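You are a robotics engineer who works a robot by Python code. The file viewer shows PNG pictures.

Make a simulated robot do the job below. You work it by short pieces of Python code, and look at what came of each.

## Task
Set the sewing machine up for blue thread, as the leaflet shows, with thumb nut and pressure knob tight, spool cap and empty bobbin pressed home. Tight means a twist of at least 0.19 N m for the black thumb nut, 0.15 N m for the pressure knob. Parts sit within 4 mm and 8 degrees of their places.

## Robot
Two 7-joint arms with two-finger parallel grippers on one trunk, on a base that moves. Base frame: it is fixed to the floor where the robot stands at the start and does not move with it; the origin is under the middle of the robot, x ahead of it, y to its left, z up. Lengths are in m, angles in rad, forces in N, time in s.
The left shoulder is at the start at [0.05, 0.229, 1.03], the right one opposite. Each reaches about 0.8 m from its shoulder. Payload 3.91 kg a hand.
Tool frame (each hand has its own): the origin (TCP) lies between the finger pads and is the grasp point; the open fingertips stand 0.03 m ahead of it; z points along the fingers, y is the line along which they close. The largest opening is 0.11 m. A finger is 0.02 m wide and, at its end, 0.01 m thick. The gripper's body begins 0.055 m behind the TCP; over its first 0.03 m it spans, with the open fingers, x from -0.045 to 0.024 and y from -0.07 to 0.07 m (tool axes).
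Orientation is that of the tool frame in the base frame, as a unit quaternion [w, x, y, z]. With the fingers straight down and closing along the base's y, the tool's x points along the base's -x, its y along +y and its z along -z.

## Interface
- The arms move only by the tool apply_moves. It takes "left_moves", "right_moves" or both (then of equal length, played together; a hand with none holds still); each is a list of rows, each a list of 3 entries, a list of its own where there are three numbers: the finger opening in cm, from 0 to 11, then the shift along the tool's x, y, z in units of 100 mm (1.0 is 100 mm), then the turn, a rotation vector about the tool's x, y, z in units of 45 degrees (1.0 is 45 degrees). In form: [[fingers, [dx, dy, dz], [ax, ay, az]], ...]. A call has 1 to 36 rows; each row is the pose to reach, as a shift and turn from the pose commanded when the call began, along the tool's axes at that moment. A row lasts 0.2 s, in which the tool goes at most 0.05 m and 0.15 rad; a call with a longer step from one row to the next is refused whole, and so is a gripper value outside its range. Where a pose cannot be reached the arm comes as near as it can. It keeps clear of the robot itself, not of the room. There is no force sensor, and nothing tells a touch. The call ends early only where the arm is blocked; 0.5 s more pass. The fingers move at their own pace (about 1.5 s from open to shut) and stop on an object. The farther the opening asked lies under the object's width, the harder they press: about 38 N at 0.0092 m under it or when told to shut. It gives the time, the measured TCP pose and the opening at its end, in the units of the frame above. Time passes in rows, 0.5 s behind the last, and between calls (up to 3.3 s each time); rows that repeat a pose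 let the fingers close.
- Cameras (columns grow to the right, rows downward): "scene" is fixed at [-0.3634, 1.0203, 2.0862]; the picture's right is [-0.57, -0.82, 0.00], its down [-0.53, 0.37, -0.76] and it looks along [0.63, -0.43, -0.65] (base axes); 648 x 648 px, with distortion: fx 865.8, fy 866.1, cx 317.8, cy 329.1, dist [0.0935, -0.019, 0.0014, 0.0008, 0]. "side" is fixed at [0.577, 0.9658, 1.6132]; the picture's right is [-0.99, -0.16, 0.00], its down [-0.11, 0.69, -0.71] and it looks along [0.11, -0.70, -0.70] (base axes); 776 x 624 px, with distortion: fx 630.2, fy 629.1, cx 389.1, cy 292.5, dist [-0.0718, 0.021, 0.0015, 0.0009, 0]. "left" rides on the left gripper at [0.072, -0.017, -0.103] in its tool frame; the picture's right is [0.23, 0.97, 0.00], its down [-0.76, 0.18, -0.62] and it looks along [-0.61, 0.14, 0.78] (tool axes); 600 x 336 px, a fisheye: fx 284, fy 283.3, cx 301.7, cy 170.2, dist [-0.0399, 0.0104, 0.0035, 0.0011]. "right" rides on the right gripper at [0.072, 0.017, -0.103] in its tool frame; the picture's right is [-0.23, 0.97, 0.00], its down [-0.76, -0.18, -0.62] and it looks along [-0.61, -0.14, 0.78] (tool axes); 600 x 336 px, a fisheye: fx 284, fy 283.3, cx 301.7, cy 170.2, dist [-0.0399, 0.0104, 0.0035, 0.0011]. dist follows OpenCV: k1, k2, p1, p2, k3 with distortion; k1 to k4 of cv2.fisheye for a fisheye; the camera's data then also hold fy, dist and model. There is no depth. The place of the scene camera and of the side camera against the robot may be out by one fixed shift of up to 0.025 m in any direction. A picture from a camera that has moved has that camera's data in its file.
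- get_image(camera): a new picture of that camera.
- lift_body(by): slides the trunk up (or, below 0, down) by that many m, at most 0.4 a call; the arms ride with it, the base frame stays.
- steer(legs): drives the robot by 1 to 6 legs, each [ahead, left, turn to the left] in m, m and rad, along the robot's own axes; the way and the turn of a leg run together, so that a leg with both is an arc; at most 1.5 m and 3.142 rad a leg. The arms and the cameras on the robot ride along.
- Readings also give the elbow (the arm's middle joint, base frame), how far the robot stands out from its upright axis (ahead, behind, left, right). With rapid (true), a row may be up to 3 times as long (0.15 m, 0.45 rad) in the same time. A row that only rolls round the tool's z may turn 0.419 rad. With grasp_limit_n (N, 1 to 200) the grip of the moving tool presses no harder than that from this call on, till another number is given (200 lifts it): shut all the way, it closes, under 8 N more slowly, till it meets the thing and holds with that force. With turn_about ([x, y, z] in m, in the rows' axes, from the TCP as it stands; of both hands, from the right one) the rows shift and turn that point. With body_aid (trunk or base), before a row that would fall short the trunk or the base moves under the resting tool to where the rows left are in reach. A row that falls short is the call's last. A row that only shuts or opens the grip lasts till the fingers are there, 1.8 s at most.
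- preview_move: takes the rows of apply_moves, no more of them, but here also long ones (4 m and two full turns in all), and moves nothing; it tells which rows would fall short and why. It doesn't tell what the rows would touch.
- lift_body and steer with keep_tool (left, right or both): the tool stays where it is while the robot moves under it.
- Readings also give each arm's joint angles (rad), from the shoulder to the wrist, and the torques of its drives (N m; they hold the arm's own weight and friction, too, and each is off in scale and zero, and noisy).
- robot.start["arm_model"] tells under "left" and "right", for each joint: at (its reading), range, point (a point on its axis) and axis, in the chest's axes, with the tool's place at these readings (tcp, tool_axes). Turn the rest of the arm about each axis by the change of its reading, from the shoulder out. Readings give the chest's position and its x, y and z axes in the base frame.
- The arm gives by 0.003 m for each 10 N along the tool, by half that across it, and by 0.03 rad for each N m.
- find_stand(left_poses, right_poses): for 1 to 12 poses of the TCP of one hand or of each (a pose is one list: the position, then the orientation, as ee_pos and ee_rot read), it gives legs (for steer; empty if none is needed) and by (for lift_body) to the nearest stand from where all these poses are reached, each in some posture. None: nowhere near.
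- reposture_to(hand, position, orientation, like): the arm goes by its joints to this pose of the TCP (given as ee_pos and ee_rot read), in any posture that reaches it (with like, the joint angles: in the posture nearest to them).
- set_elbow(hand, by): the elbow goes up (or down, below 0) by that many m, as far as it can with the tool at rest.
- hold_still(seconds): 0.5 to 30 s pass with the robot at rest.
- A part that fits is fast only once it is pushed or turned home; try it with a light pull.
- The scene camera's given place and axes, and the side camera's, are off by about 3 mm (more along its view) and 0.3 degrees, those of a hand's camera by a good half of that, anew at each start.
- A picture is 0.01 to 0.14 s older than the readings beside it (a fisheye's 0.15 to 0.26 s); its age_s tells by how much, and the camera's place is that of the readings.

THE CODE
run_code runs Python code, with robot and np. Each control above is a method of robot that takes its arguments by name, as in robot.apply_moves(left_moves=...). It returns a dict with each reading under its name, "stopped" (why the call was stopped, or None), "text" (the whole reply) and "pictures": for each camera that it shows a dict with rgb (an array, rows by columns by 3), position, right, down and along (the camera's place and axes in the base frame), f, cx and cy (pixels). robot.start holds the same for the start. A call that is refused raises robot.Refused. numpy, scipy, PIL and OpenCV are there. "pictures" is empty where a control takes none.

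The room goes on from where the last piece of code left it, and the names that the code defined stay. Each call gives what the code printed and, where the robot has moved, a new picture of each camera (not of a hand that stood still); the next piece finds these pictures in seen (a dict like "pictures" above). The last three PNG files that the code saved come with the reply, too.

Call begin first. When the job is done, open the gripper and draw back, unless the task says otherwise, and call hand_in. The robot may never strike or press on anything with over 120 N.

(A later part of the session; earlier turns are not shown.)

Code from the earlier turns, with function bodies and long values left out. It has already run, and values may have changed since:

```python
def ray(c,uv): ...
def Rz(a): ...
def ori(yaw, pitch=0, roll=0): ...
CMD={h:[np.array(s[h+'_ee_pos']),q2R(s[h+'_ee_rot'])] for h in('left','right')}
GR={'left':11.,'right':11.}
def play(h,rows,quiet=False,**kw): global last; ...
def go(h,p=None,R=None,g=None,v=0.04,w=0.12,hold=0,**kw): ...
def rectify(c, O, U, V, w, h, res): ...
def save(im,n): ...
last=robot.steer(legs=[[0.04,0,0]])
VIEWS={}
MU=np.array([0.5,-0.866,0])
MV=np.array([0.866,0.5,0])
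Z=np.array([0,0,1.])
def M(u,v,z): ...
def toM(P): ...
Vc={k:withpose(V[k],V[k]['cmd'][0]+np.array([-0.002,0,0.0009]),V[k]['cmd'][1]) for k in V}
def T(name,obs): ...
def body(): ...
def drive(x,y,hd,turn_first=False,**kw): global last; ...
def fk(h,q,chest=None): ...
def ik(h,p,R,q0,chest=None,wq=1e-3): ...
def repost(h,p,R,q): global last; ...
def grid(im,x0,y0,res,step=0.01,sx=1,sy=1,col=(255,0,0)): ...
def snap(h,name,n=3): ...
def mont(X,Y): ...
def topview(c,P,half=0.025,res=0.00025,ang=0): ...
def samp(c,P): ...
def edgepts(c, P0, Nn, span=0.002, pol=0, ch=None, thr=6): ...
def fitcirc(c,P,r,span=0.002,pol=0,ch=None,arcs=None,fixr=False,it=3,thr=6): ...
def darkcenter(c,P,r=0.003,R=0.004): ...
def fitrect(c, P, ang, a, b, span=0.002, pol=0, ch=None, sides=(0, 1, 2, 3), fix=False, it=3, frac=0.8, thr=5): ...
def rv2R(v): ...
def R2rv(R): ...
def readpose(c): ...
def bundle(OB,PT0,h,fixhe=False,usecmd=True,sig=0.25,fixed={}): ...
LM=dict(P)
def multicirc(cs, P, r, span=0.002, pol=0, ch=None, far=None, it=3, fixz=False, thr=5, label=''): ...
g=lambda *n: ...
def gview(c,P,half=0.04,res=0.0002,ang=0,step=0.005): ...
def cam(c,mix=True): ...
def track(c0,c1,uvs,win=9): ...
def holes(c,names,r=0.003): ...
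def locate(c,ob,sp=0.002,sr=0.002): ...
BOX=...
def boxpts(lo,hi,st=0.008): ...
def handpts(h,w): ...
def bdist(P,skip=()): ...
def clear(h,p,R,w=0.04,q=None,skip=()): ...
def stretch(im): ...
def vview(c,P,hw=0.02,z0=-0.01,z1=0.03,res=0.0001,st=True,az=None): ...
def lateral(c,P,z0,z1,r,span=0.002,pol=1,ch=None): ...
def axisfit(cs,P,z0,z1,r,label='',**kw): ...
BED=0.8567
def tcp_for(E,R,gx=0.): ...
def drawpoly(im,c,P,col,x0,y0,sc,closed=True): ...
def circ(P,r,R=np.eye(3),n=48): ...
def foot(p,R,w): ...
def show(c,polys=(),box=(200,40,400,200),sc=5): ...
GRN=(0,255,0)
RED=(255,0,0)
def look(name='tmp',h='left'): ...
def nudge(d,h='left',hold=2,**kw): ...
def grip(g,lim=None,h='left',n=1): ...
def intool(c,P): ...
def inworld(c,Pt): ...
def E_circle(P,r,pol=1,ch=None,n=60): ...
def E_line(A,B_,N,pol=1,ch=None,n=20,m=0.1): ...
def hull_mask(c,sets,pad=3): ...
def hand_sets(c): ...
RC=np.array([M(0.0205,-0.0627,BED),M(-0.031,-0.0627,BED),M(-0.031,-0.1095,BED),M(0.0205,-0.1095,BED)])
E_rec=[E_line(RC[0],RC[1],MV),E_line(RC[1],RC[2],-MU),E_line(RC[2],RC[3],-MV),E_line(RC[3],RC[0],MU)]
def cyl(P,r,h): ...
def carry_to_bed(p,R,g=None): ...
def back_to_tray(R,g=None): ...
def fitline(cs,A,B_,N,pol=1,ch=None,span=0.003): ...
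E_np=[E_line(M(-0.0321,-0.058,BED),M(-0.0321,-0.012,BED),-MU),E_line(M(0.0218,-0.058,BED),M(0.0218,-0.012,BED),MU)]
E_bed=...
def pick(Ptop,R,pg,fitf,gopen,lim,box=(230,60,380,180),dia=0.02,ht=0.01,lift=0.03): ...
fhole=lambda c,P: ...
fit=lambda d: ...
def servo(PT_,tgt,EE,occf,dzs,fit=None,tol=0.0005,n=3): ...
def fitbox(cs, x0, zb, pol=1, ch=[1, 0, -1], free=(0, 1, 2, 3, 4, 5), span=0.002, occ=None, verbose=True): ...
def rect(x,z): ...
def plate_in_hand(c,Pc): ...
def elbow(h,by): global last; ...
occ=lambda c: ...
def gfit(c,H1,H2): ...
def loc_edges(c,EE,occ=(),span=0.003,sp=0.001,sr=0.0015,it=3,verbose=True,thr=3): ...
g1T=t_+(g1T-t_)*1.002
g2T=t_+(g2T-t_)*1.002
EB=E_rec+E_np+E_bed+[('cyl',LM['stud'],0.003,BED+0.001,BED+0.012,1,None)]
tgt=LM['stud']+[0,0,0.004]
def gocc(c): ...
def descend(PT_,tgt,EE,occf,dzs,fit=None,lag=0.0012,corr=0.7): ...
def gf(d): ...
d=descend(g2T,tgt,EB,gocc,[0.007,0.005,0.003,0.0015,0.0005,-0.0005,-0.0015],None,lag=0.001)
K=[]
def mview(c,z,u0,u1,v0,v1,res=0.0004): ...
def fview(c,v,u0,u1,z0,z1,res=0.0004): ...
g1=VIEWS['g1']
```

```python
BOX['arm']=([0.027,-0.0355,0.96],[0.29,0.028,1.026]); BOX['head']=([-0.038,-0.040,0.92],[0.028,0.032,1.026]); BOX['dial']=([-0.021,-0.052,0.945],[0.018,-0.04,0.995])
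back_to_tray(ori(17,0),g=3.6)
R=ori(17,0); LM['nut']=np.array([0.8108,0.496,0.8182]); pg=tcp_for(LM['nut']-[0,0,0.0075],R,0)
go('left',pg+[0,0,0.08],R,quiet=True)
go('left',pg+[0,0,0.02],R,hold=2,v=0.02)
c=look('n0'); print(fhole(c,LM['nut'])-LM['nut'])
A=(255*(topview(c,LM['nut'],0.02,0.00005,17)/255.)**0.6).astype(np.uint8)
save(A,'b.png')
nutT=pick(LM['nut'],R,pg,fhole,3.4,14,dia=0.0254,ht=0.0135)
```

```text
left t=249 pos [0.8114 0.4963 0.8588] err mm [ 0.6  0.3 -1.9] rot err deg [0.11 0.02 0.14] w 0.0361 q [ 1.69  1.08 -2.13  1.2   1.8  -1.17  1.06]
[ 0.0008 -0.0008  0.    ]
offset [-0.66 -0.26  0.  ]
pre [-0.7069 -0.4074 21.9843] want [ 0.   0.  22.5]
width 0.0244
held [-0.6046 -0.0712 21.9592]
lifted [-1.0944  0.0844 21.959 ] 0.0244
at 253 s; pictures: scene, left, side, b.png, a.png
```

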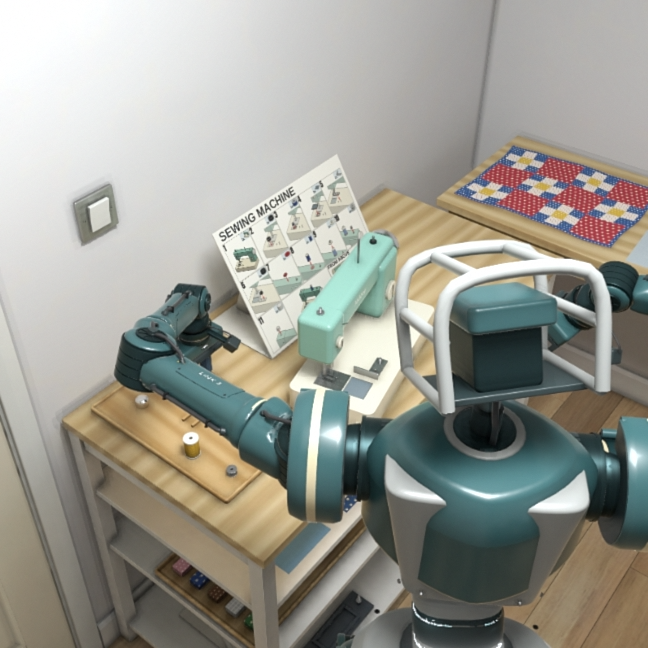

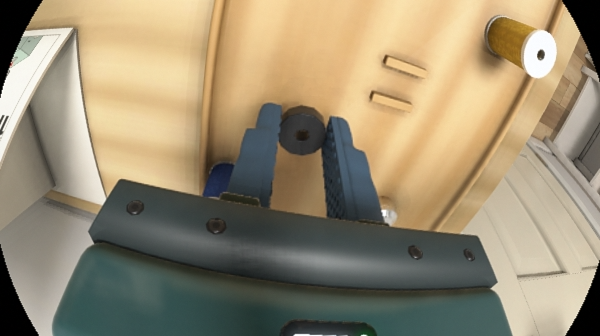

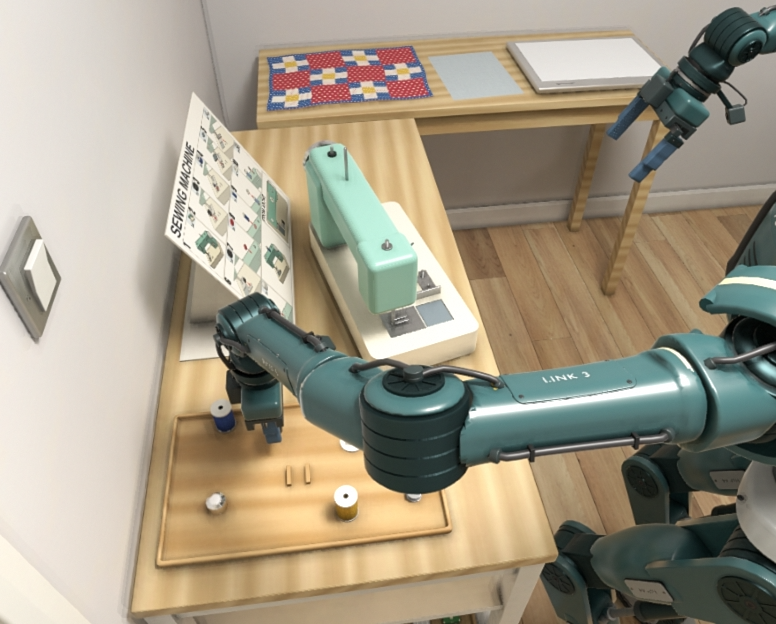

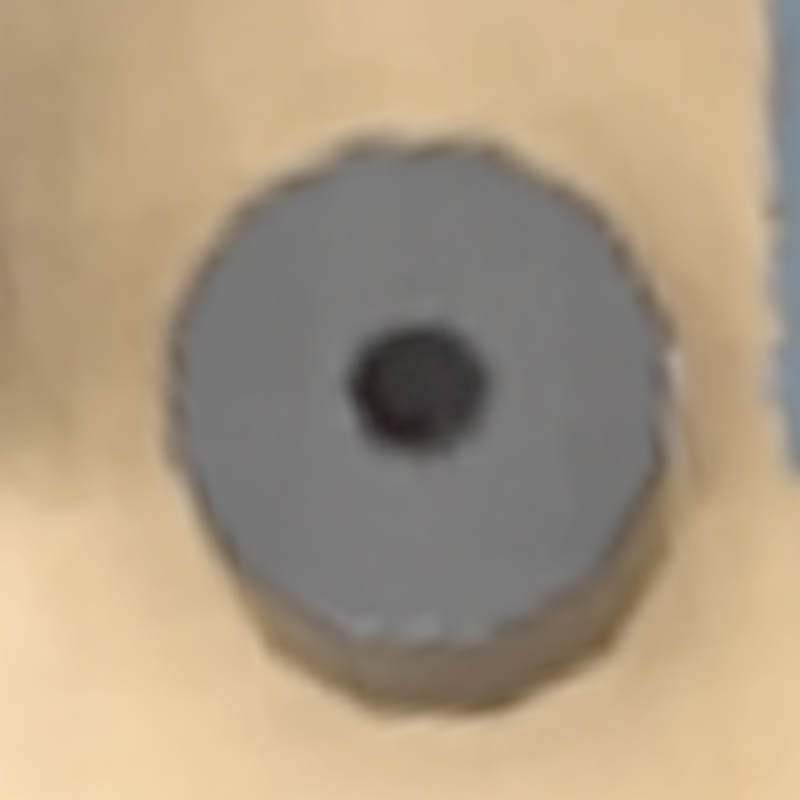

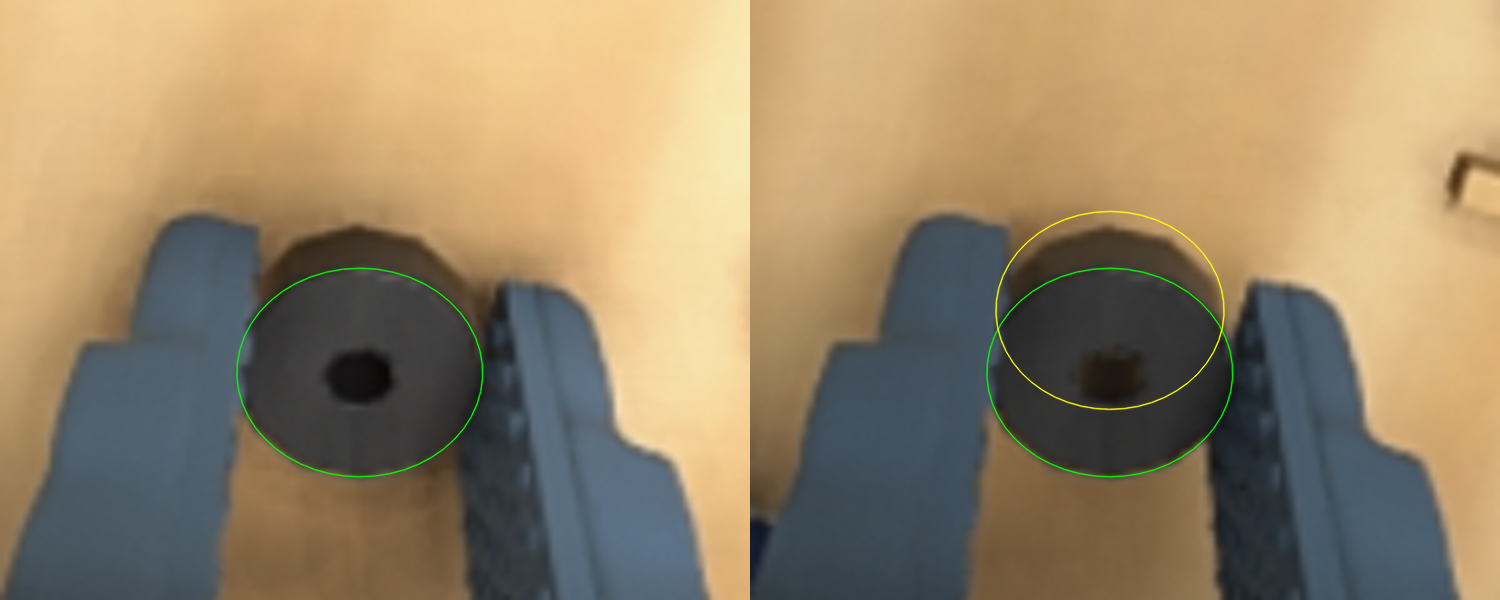

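```python
R=ori(62,0); tgt=LM['stud']+[0,0,0.0165]; p=tgt+[0,0,0.022]-R@nutT
for y in(72,62,30,0,-18): print(y,clear('left',tgt-ori(y,0)@nutT,ori(y,0),0.03))
carry_to_bed(p+[0,0,0.004],ori(30,0))
go('left',p,R,hold=2,v=0.01)
EG=E_rec+E_np+E_bed
def guide_occ(): return [np.array([M(u,v,z) for u in(0.031,0.037) for v in(-0.114,-0.058) for z in(BED,BED+0.014)])]
nocc=lambda c:[cyl(inworld(c,nutT),0.013,0.0135)]+guide_occ()
d=servo(nutT,tgt,EG,nocc,[0.022],tol=0.0004)
save(show(d,[(circ(inworld(d,nutT),0.0127),GRN),(circ(LM['stud']+0.003*Z,0.003),RED),(circ(LM['stud']+0.0185*Z,0.003),RED),(RC,GRN)],box=(220,50,420,200),sc=6),'a.png')
```

```text
72 ([(0.01, 'body', 'arm'), (0.0131, 'box', 'arm'), (0.0187, 'neck', 'arm')], array([ 1.71,  0.33, -2.1 ,  1.16,  1.9 , -1.19,  2.7 ]), 0.0)
62 ([(0.0124, 'box', 'arm'), (0.0153, 'body', 'arm'), (0.0199, 'neck', 'arm')], array([ 1.7 ,  0.33, -2.08,  1.16,  1.88, -1.2 ,  2.52]), 0.0)
30 ([(0.0204, 'box', 'arm'), (0.0252, 'body', 'dial'), (0.0302, 'wrist', 'arm')], array([ 1.68,  0.34, -2.04,  1.16,  1.85, -1.22,  1.97]), 0.0)
0 ([(0.0123, 'box', 'arm'), (0.0165, 'body', 'arm'), (0.0202, 'neck', 'arm')], array([ 1.66,  0.35, -2.  ,  1.17,  1.82, -1.24,  1.46]), 0.0)
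-18 ([(0.0075, 'body', 'arm'), (0.0143, 'box', 'arm'), (0.0186, 'neck', 'arm')], array([ 1.65,  0.36, -1.99,  1.17,  1.8 , -1.25,  1.14]), 0.0)
left t=259 pos [0.637  0.1703 0.921 ] err mm [-1.5 -0.9 -0.2] rot err deg [-0.05 -0.25 -0.09] w 0.0244 q [ 1.7   0.37 -1.96  1.19  1.81 -1.31  1.99]
left t=260 pos [0.6389 0.171  0.9163] err mm [ 0.4 -0.2 -0.9] rot err deg [-0.16  0.04 -0.15] w 0.0244 q [ 1.69  0.36 -1.98  1.18  1.83 -1.28  2.54]
dz 22.0 err [-0.1   0.19 -0.56] vs cmd [-0.08  0.24 -0.56] n 63 inl 1.00 
dz 22.0 err [-0.25 -0.06  0.44] vs cmd [-0.33  0.2  -0.12] n 64 inl 1.00 
dz 22.0 err [-0.18  0.02  0.42] vs cmd [-0.51  0.22  0.3 ] n 63 inl 1.00 
dz 22.0 err [-0.11 -0.01 -0.81] vs cmd [-0.6   0.19 -0.51] n 62 inl 1.00
at 262 s; pictures: scene, left, side, a.png
```

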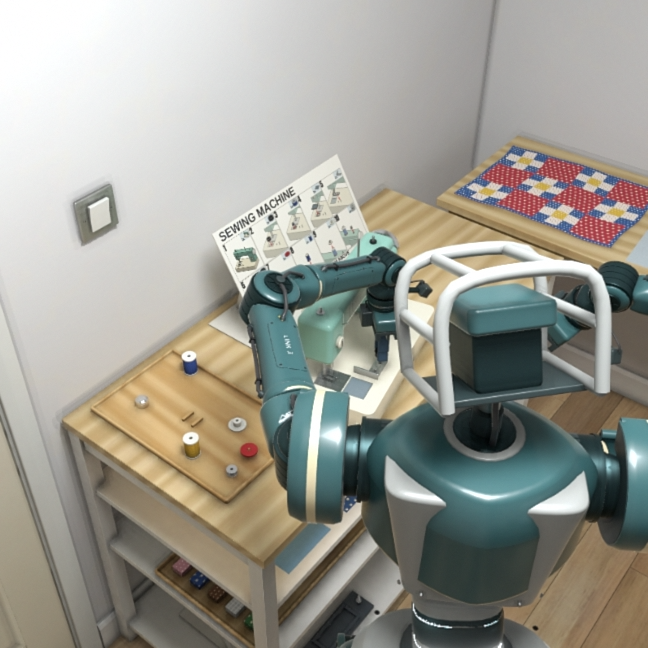

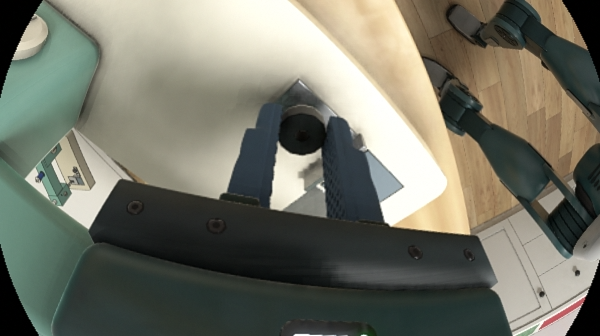

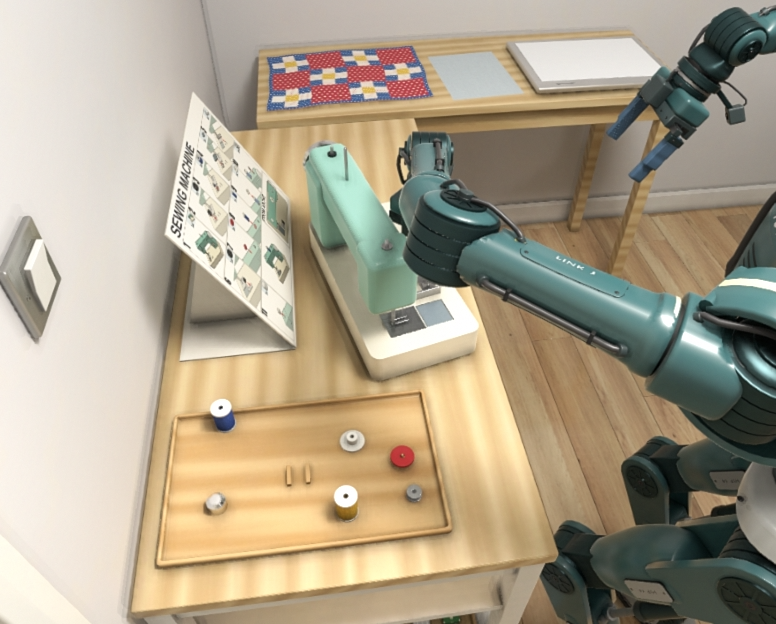

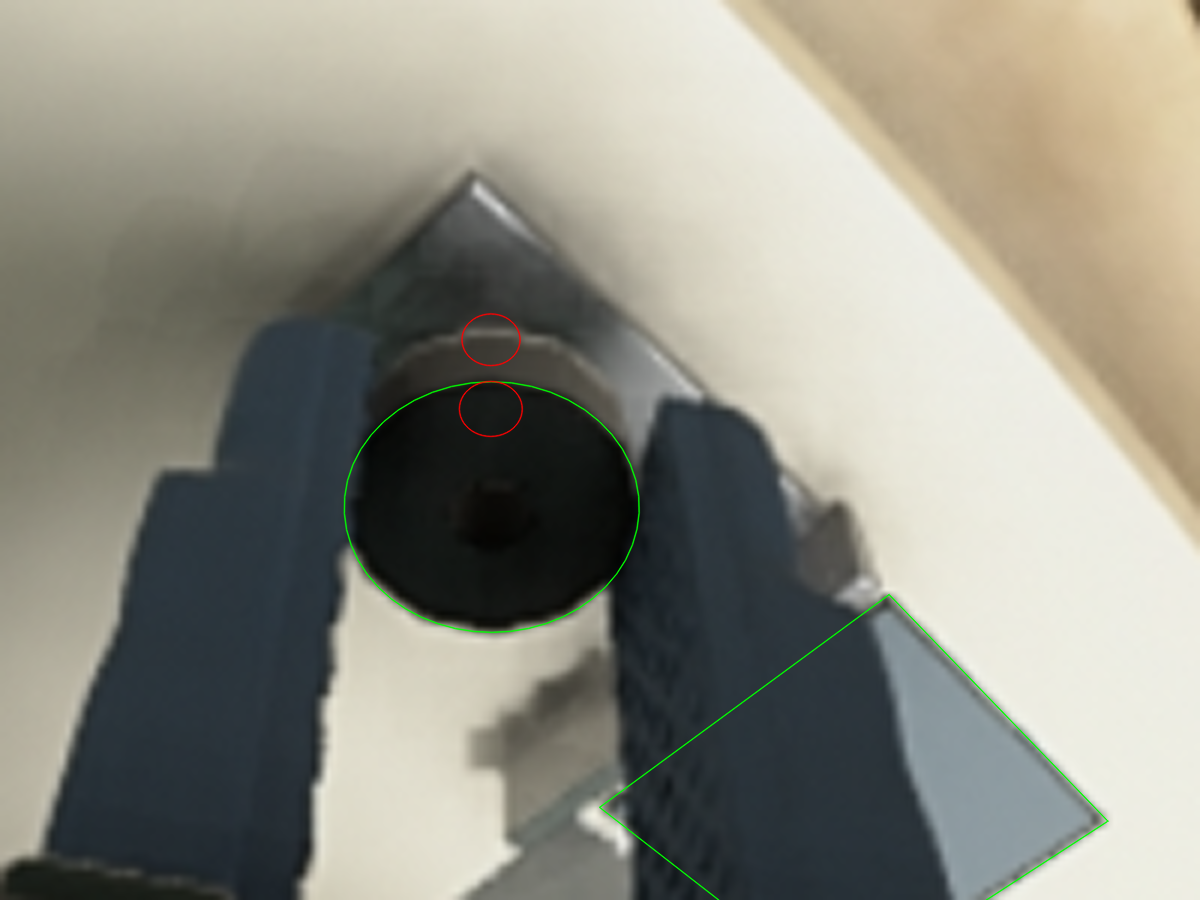

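```python
print('front',fitline(K,M(0.04,-0.1123,BED),M(0.09,-0.1123,BED),-MV))
print('right',fitline(K,M(0.0915,-0.111,BED),M(0.0915,-0.09,BED),MU),[toM(c['position']).round(3) for c in K])
print('right top',fitline(K,M(0.0915,-0.111,BED+0.003),M(0.0915,-0.09,BED+0.003),MU))
print('back top',fitline(K,M(0.045,-0.0883,BED+0.003),M(0.068,-0.0883,BED+0.003),MV))
c=look(); d=loc_edges(c,EG,nocc(c))
print('now',fitline([d],M(0.075,-0.1123,BED),M(0.09,-0.1123,BED),-MV),fitline([d],M(0.0915,-0.111,BED),M(0.0915,-0.1,BED),MU))
```

```text
front [np.float64(-0.62), np.float64(-0.63), np.float64(2.18)]
right [np.float64(0.58), np.float64(0.92), np.float64(1.86)] [array([ 0.076, -0.194,  1.02 ]), array([ 0.054, -0.196,  1.02 ]), array([ 0.099, -0.21 ,  0.999])]
right top [np.float64(0.31), np.float64(0.21), np.float64(1.94)]
back top [np.float64(1.64), np.float64(0.79), np.float64(0.92)]
loc n 62 inl 1.00 shift [-0.53 -0.02  0.01] rot [ 0.    0.01 -0.05] vs cmd [-0.59  0.18 -0.5 ]
now [np.float64(-2.33)] [np.float64(-0.14)]
at 262 s; pictures: none, as the robot has not moved
```

```python
def nf(d):
    a=fitcirc(d,inworld(d,nutT),0.0125,0.0015,pol=1,thr=3,fixr=True,arcs=[(62-50,62+50)])
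    if not a: return None
    dv=np.r_[ori(62,0)[:2,0],0]; return 'far edge slip %.2f'%(np.median((a['E']-inworld(d,nutT))@(-dv)/np.cos(np.arctan2(np.cross(-dv,a['E']-inworld(d,nutT))[:,2],(a['E']-inworld(d,nutT))@(-dv)))-0.0125)*1e3)
print(nf(d))
d=descend(nutT,tgt,EG,nocc,[0.019,0.017,0.0155,0.014,0.0125,0.011,0.0095,0.008,0.0065,0.005,0.0035,0.002,0.0005],nf,lag=0.0012,corr=0.5)
save(show(d,[(circ(inworld(d,nutT),0.0127),GRN),(RC,GRN)],box=(220,50,420,200),sc=6),'a.png')
```

```text
far edge slip 0.08
dz 19.0 pos [ 1.36  0.18 19.15] vs cmd [ 0.8   0.39 -0.39] n 62 0.98 far edge slip 0.08 [17.78, -0.58, 5.32, -0.97]
dz 17.0 pos [-0.25 -0.26 17.12] vs cmd [-0.12  0.05 -0.41] n 56 1.00 far edge slip 0.08 [17.33, -0.51, 5.26, -1.11]
dz 15.5 pos [-0.11 -0.26 15.78] vs cmd [-0.1  -0.09 -0.26] n 56 1.00 far edge slip 0.08 [17.15, -0.47, 5.62, -1.13]
dz 14.0 pos [-0.04 -0.31 14.63] vs cmd [-0.1  -0.28  0.1 ] n 56 1.00 far edge slip 0.09 [16.86, -0.53, 5.5, -0.85]
dz 12.5 pos [ 0.04 -0.37 12.64] vs cmd [-0.05 -0.47 -0.39] n 56 1.00 far edge slip 0.07 [17.37, -0.34, 5.64, -0.61]
dz 11.0 pos [-0.05  0.7  11.67] vs cmd [-0.13  0.48  0.14] n 56 1.00 far edge slip 0.06 [16.48, 0.18, 4.72, -0.05]
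dz 9.5 pos [ 0.25  0.5  10.39] vs cmd [0.2  0.59 0.36] n 57 1.00 far edge slip 0.06 [16.66, -0.82, 5.38, -1.14]
dz 8.0 pos [ 0.01 -0.35  8.23] vs cmd [ 0.05 -0.05 -0.3 ] n 56 1.00 far edge slip 0.08 [17.27, -0.79, 5.72, -0.77]
dz 6.5 pos [ 0.25 -0.42  7.04] vs cmd [ 0.29 -0.3   0.01] n 57 1.00 far edge slip 0.08 [17.03, -0.49, 5.69, -0.76]
dz 5.0 pos [ 0.48 -0.01  5.84] vs cmd [ 0.61 -0.06  0.31] n 53 1.00 far edge slip -0.18 [16.71, -0.32, 4.92, 0.15]
dz 3.5 pos [0.46 0.3  5.25] vs cmd [0.82 0.29 1.22] n 53 1.00 far edge slip -0.14 [14.67, -0.38, 4.39, 0.34]
lag
at 270 s; pictures: scene, left, side, a.png
```

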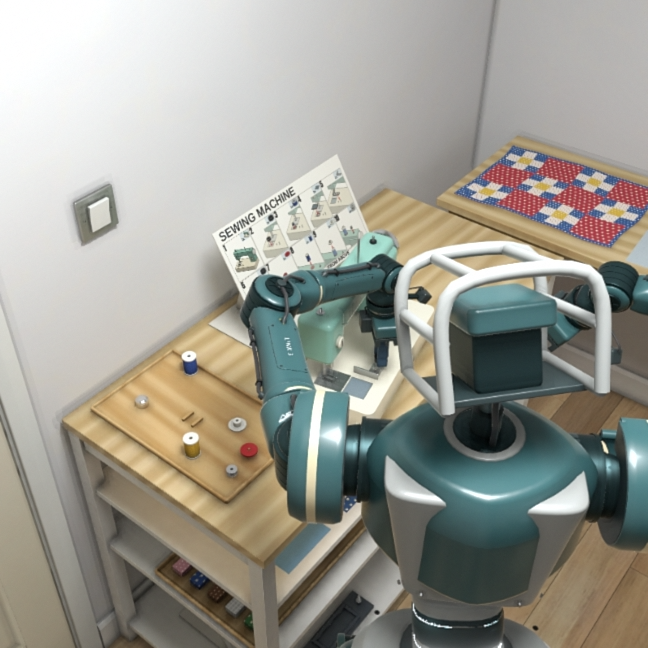

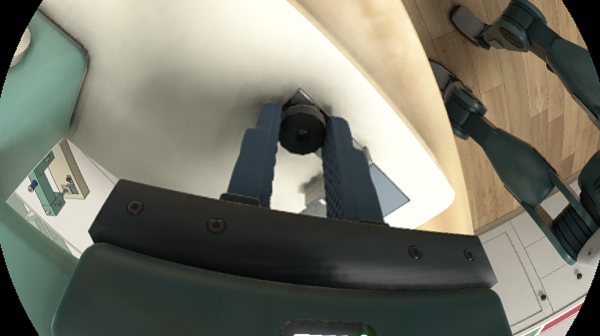

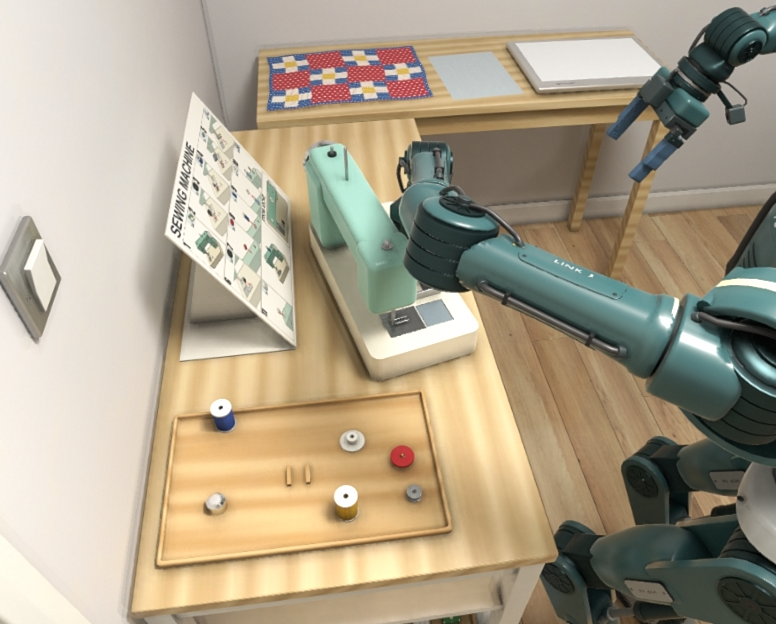

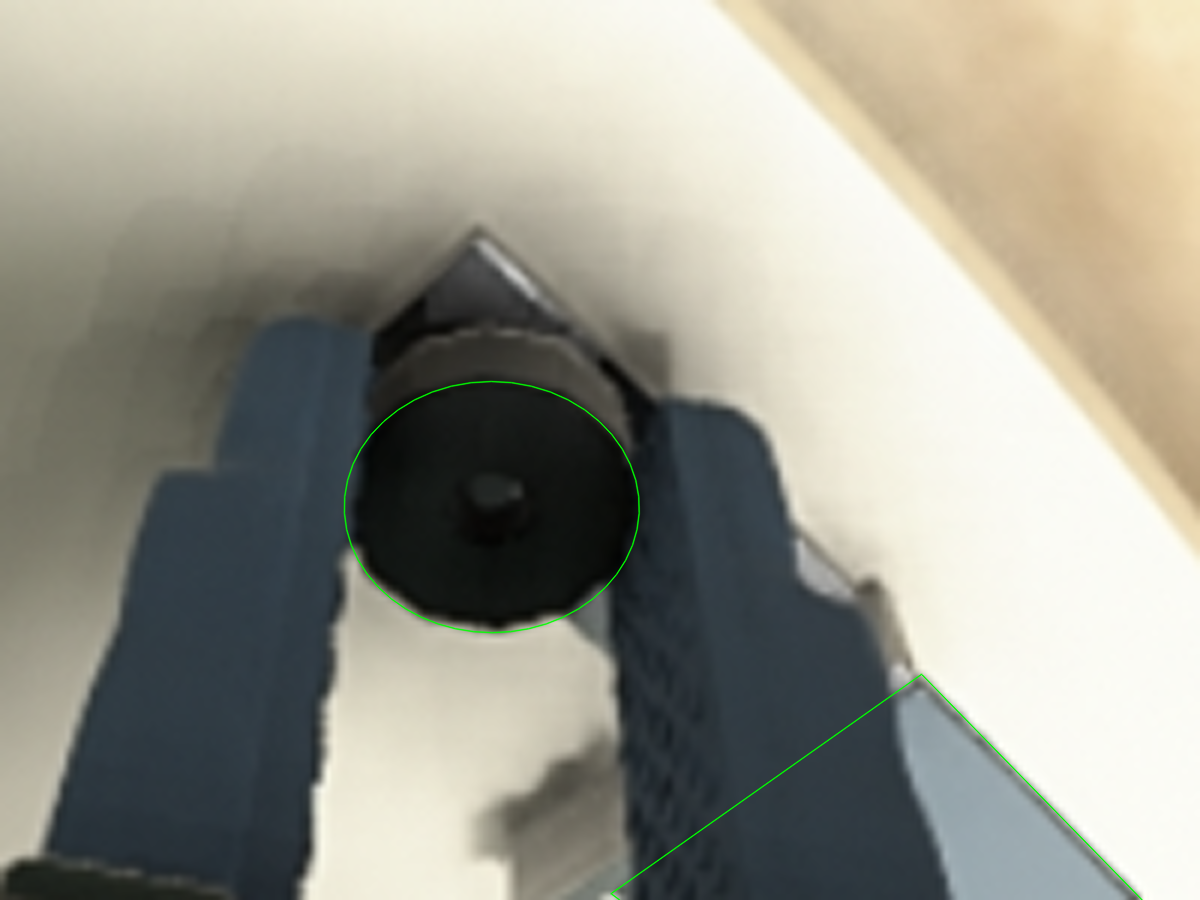

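```python
def tq(n=6,h='left'):
    global last
    T_=[]
    for i in range(n):
        last=robot.hold_still(seconds=0.5); T_.append(last[h+'_joint torques'])
    return np.mean(T_,0),np.std(T_,0)
def yawof(R): return np.degrees(np.arctan2(-R[1,0],-R[0,0]))
def turn(deg,PT_,dz=0.,step=6.,g=None,hold=1,h='left',**kw):
    p0,R0=CMD[h]; A_=p0+R0@PT_; n=max(1,int(np.ceil(abs(deg)/step))); rows=[]
    for i in range(1,n+1):
        Ri=Rz(deg*i/n)@R0; rows.append((GR[h] if g is None else g,A_+dz*i/n*Z-Ri@PT_,Ri))
    return play(h,rows+[rows[-1]]*hold,quiet=True,**kw)
def state(PT_,tgt,EE,occf,n=5):
    m,sd=tq(n); c=look(); d=loc_edges(c,EE,occf(c),verbose=False)
    print('yaw %.1f'%yawof(c['cmd'][1]),'pos',((inworld(d,PT_)-tgt)*1e3).round(2),'vs cmd',((d['pose'][0]-c['cmd'][0])*1e3).round(2),'dyaw %.2f'%(yawof(d['pose'][1])-yawof(c['cmd'][1])),'n',d['n'],'w',last['left_gripper_width'],'tq',m.round(2)[:4],'t7 %.3f sd %.3f'%(m[6],sd[6]))
    return d,m[6]
d,t0=state(nutT,tgt,EG,nocc,10)
for i in range(4):
    turn(-19,nutT,dz=-0.0001); d,t=state(nutT,tgt,EG,nocc)
    if abs(t-t0)>0.2: break
save(show(d,[(circ(inworld(d,nutT),0.0127),GRN),(RC,GRN)],box=(220,50,420,200),sc=6),'a.png')
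```

```text
yaw 62.0 pos [0.44 0.24 5.22] vs cmd [0.77 0.23 1.18] dyaw 0.06 n 52 w 0.0243 tq [14.71 -0.72  4.57  0.12] t7 0.006 sd 0.016
yaw 43.0 pos [0.5  0.55 4.17] vs cmd [0.8  0.36 0.23] dyaw -0.19 n 88 w 0.0237 tq [15.48 -0.44  4.69  0.5 ] t7 0.056 sd 0.029
yaw 24.0 pos [0.68 0.29 3.98] vs cmd [1.01 0.15 0.15] dyaw -0.25 n 158 w 0.0237 tq [14.85 -0.41  4.72  0.49] t7 0.022 sd 0.023
yaw 5.0 pos [0.74 0.11 4.11] vs cmd [1.09 0.03 0.38] dyaw 0.02 n 185 w 0.0237 tq [15.03 -0.44  4.74  0.65] t7 -0.012 sd 0.017
yaw -14.0 pos [ 0.73 -0.08  4.11] vs cmd [ 1.11 -0.16  0.47] dyaw -0.13 n 173 w 0.0237 tq [14.59 -0.6   4.51  0.8 ] t7 0.012 sd 0.016
at 291 s; pictures: scene, left, side, a.png
```

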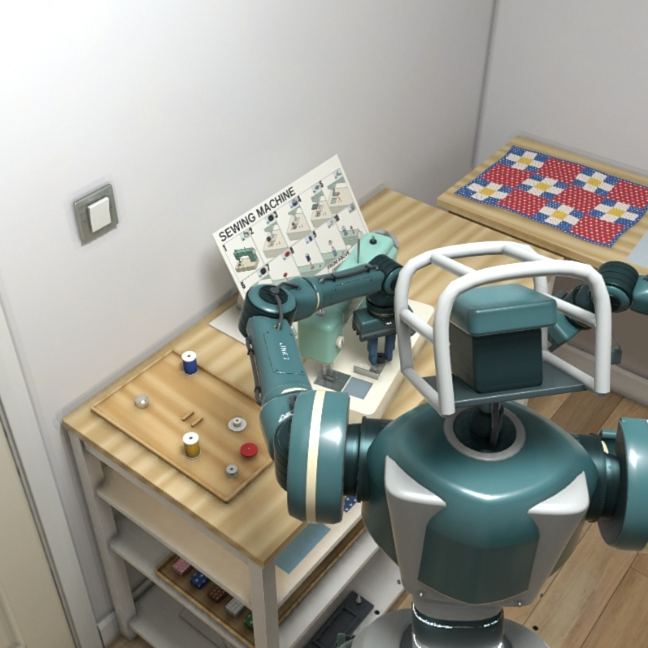

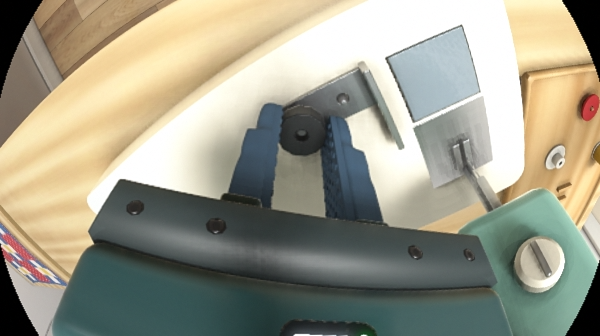

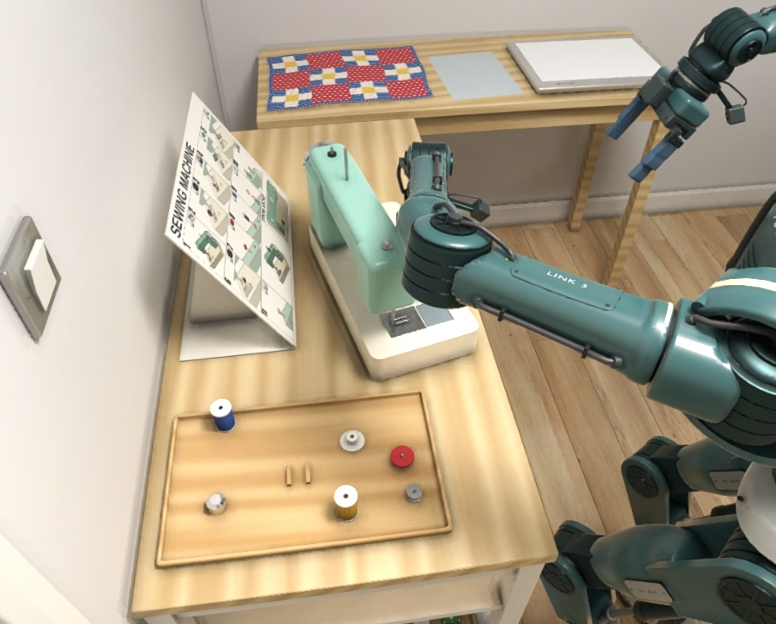

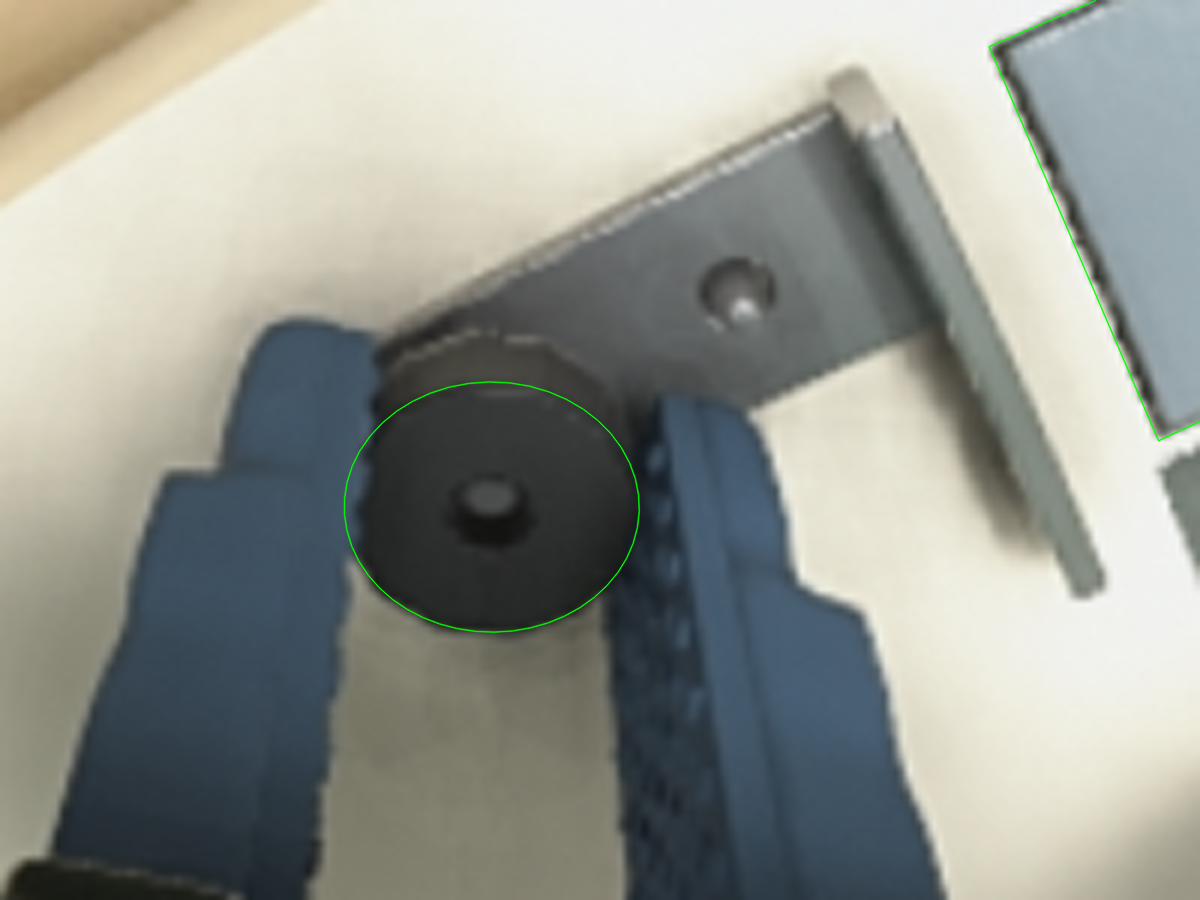

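```python
def axis_z(c,uv,A_):
    dd=ray(c,uv); t=((A_[:2]-c['position'][:2])@dd[:2])/(dd[:2]@dd[:2]); P=c['position']+t*dd; return P
def nutpos(d,z):
    a=fitcirc(d,np.r_[LM['stud'][:2],z],0.0124,0.002,pol=1,thr=2,fixr=True,arcs=[(yawof(d['pose'][1])-55,yawof(d['pose'][1])+55)])
    P=axis_z(d,a['uv'],LM['stud']); return (P-LM['stud'])*1e3
grip(3.05,n=3)
d,t=state(nutT,tgt,EG,nocc); print('nut top',nutpos(d,BED+0.0205))
A=show(d,[],box=(240,70,370,180),sc=5)
AX=np.array([0,-0.0001,0.022])
go('left',np.r_[LM['stud'][:2]-[0.0004,0],CMD['left'][0][2]+0.0005]-CMD['left'][1]@AX*[1,1,0],quiet=True)
turn(90,AX,step=12)
d,t=state(AX,tgt,EG,nocc); print('nut top',nutpos(d,BED+0.0205))
save(np.hstack([A,show(d,[],box=(240,70,370,180),sc=5)]),'a.png')
```

```text
width 0.0305
yaw -14.0 pos [-0.09  0.52  3.08] vs cmd [ 0.29  0.43 -0.56] dyaw -0.13 n 174 w 0.0305 tq [17.28 -0.18  5.69 -0.35] t7 -0.022 sd 0.015
nut top [-0.0056 -0.1669 22.8906]
yaw 76.0 pos [ 0.16 -0.15  3.85] vs cmd [ 0.51 -0.21 -0.25] dyaw -0.13 n 29 w 0.0305 tq [17.44 -0.17  5.87 -0.29] t7 0.000 sd 0.017
nut top [ 0.7612 -0.0227 21.5496]
at 300 s; pictures: scene, left, side, a.png
```

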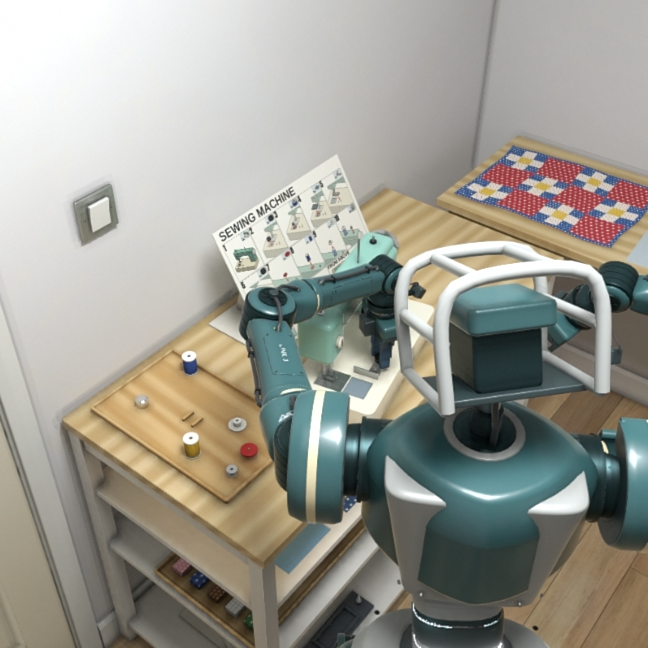

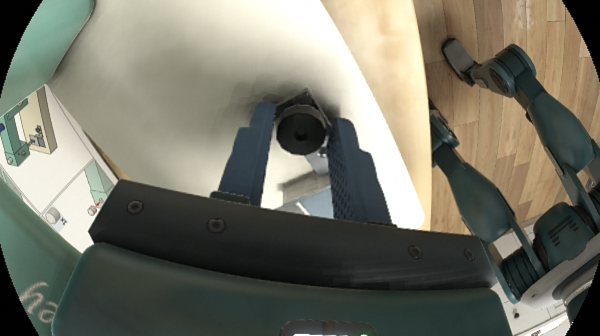

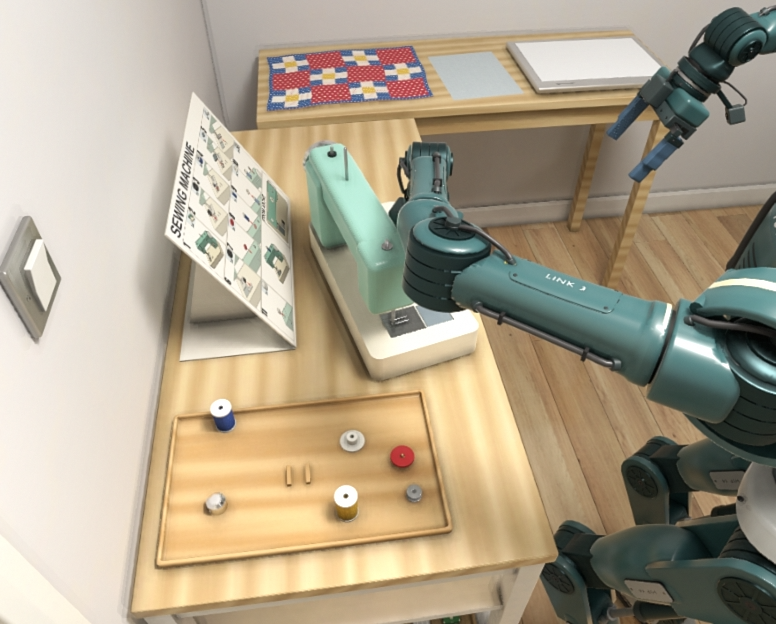

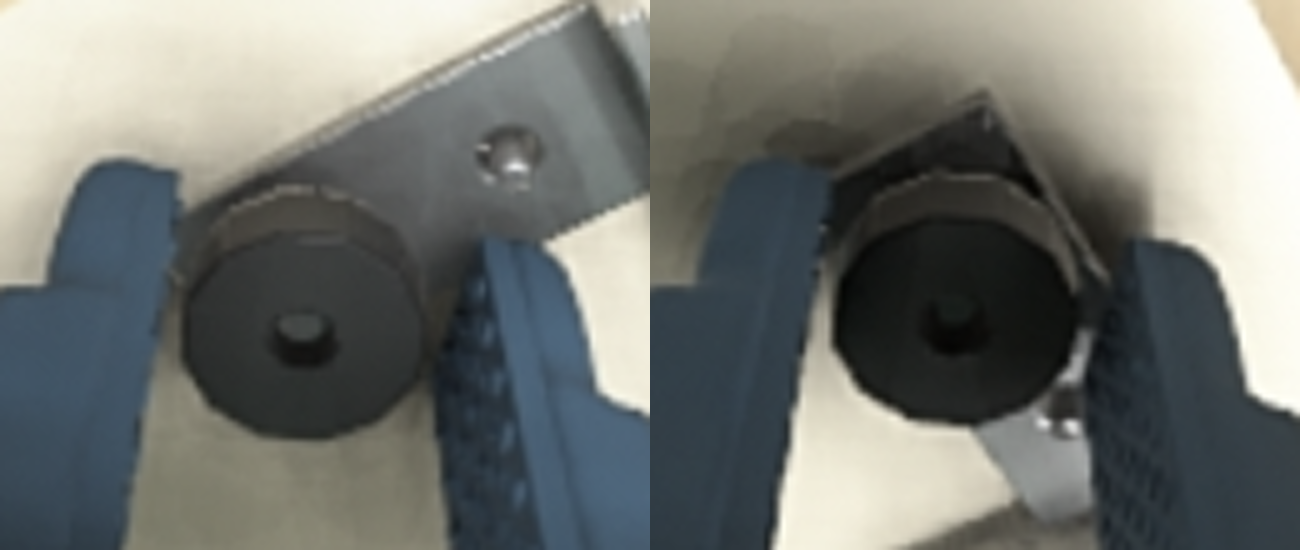

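```python
TOT=76
def stroke(total=90,parts=3,push=0.0008,lim=14,tmax=0.15,AXp=None,n=4):
    global TOT
    grip(0,lim,n=2); nudge([0,0,-push],hold=0)
    for i in range(parts):
        turn(-total/parts,AX,dz=-0.0001); TOT+=total/parts; m,sd=tq(n)
        print('  yaw %.0f total %.0f t7 %.3f'%(yawof(CMD['left'][1]),TOT,m[6]),'w',last['left_gripper_width'],m[:4].round(1))
        if abs(m[6])>tmax: return False
    return True
ims=[]
for k in range(2):
    if not stroke(): break
    nudge([0,0,0.0008],hold=0); grip(3.05,n=2)
    c=look(); d=loc_edges(c,EG,nocc(c),verbose=False); print('nut top',nutpos(d,BED+0.021),'hand',((inworld(d,AX)-LM['stud'])*1e3).round(2))
    ims.append((255*(show(d,[],box=(240,70,370,180),sc=5)/255.)**0.7).astype(np.uint8))
    turn(90,AX,step=12)
save(np.hstack(ims),'a.png')
```

```text
width 0.0236
  yaw 46 total 106 t7 -0.020 w 0.0236 [15.3 -0.8  4.9  1. ]
  yaw 16 total 136 t7 -0.022 w 0.0236 [14.8 -0.6  4.8  1.2]
  yaw -14 total 166 t7 -0.053 w 0.0236 [16.  -0.7  5.4  1.2]
width 0.0306
nut top [-0.0044 -0.1761 22.8107] hand [-0.39  0.42 19.47]
width 0.0235
  yaw 46 total 196 t7 -0.035 w 0.0235 [15.1 -0.3  4.6  1.3]
  yaw 16 total 226 t7 -0.048 w 0.0235 [14.9 -0.5  4.7  1.4]
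  yaw -14 total 256 t7 -0.012 w 0.0235 [15.1 -0.5  5.   1.3]
width 0.0306
nut top [-0.0049 -0.1834 22.6203] hand [-0.17  0.58 19.25]
at 330 s; pictures: scene, side, a.png
```

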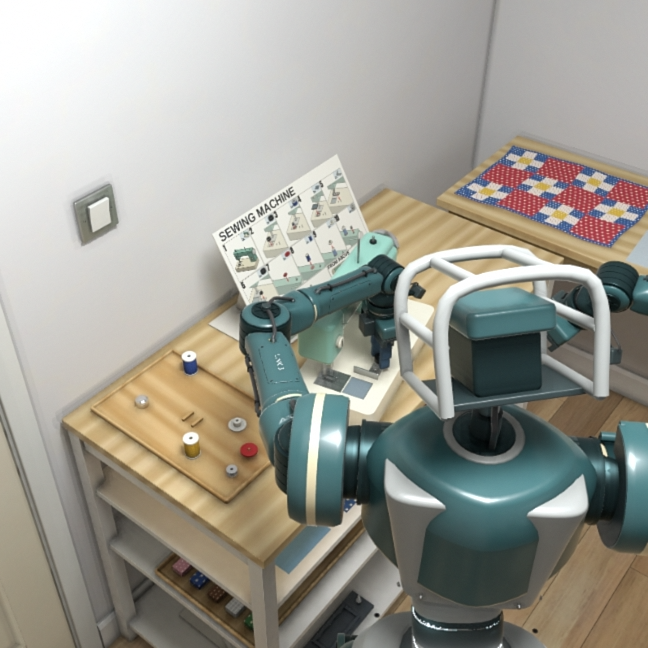

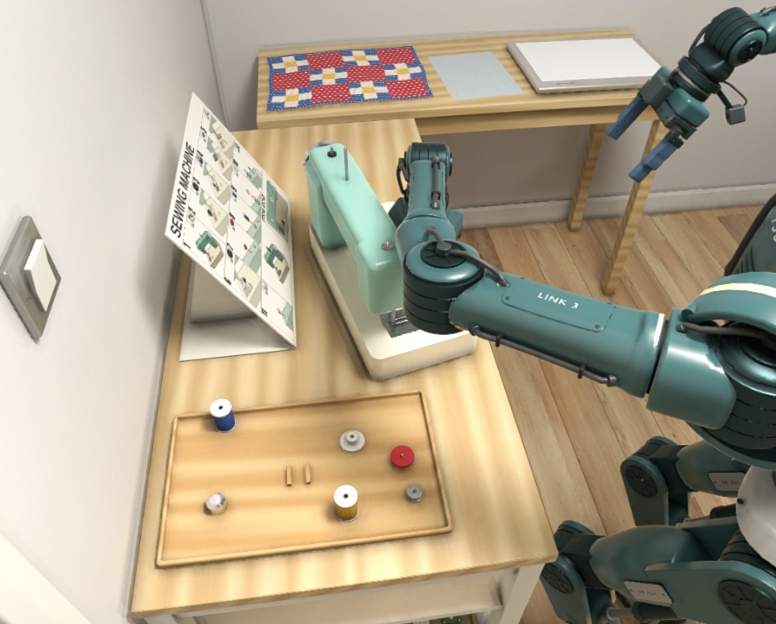

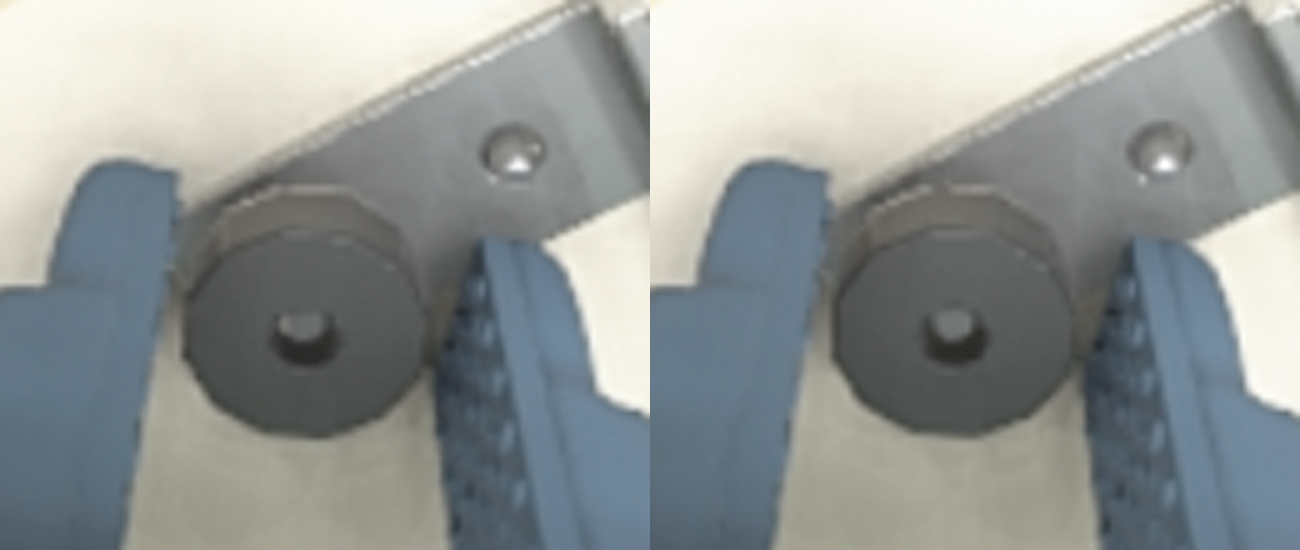

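```python
def cycle(nk,**kw):
    ims=[]
    for k in range(nk):
        if not stroke(**kw): print('torque rose'); break
        nudge([0,0,0.0008],hold=0); grip(3.05,n=2)
        c=look(); d=loc_edges(c,EG,nocc(c),verbose=False); np_=nutpos(d,BED+0.021); hd=(inworld(d,AX)-LM['stud'])*1e3; print('nut top',np_,'hand',hd.round(2))
        ims.append((255*(show(d,[],box=(255,90,350,170),sc=4)/255.)**0.7).astype(np.uint8))
        want=max(np_[2]-1.8,17.0)
        turn(90,AX,step=12,dz=float(np.clip(want-hd[2],-1,1))*1e-3)
    if ims: save(np.hstack(ims),'a.png')
cycle(4,n=3)
```

```text
width 0.0234
  yaw 46 total 286 t7 -0.013 w 0.0234 [15.4 -0.2  5.1  1.3]
  yaw 16 total 316 t7 -0.033 w 0.0234 [15.1 -0.4  5.   1.3]
  yaw -14 total 346 t7 -0.047 w 0.0234 [15.  -0.6  4.9  1.2]
width 0.0306
nut top [-0.0059 -0.1845 21.9521] hand [-0.17  0.69 18.97]
width 0.0234
  yaw 46 total 376 t7 -0.030 w 0.0234 [15.1 -0.5  4.9  1.5]
  yaw 16 total 406 t7 -0.047 w 0.0234 [14.8 -0.7  5.   1.2]
  yaw -14 total 436 t7 -0.037 w 0.0234 [15.1 -0.4  4.8  1.3]
width 0.0306
nut top [-0.0063 -0.16   21.8785] hand [-0.32  0.82 19.47]
width 0.0237
  yaw 46 total 466 t7 -0.027 w 0.0237 [16.7 -0.4  5.8  1.3]
  yaw 16 total 496 t7 -0.003 w 0.0237 [16.3 -0.4  5.5  1.5]
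  yaw -14 total 526 t7 -0.017 w 0.0237 [16.3 -0.4  5.7  1.6]
width 0.0306
nut top [-0.0062 -0.2114 21.7386] hand [-0.14  0.3  20.02]
width 0.0237
  yaw 46 total 556 t7 -0.037 w 0.0237 [15.5 -0.6  5.1  1.4]
  yaw 16 total 586 t7 -0.057 w 0.0237 [15.2 -0.4  4.8  1.5]
  yaw -14 total 616 t7 -0.057 w 0.0237 [15.1 -0.5  4.9  1.5]
width 0.0305
nut top [-0.0023 -0.0619 21.3095] hand [-0.41  0.68 19.37]
at 384 s; pictures: scene, side, a.png
```

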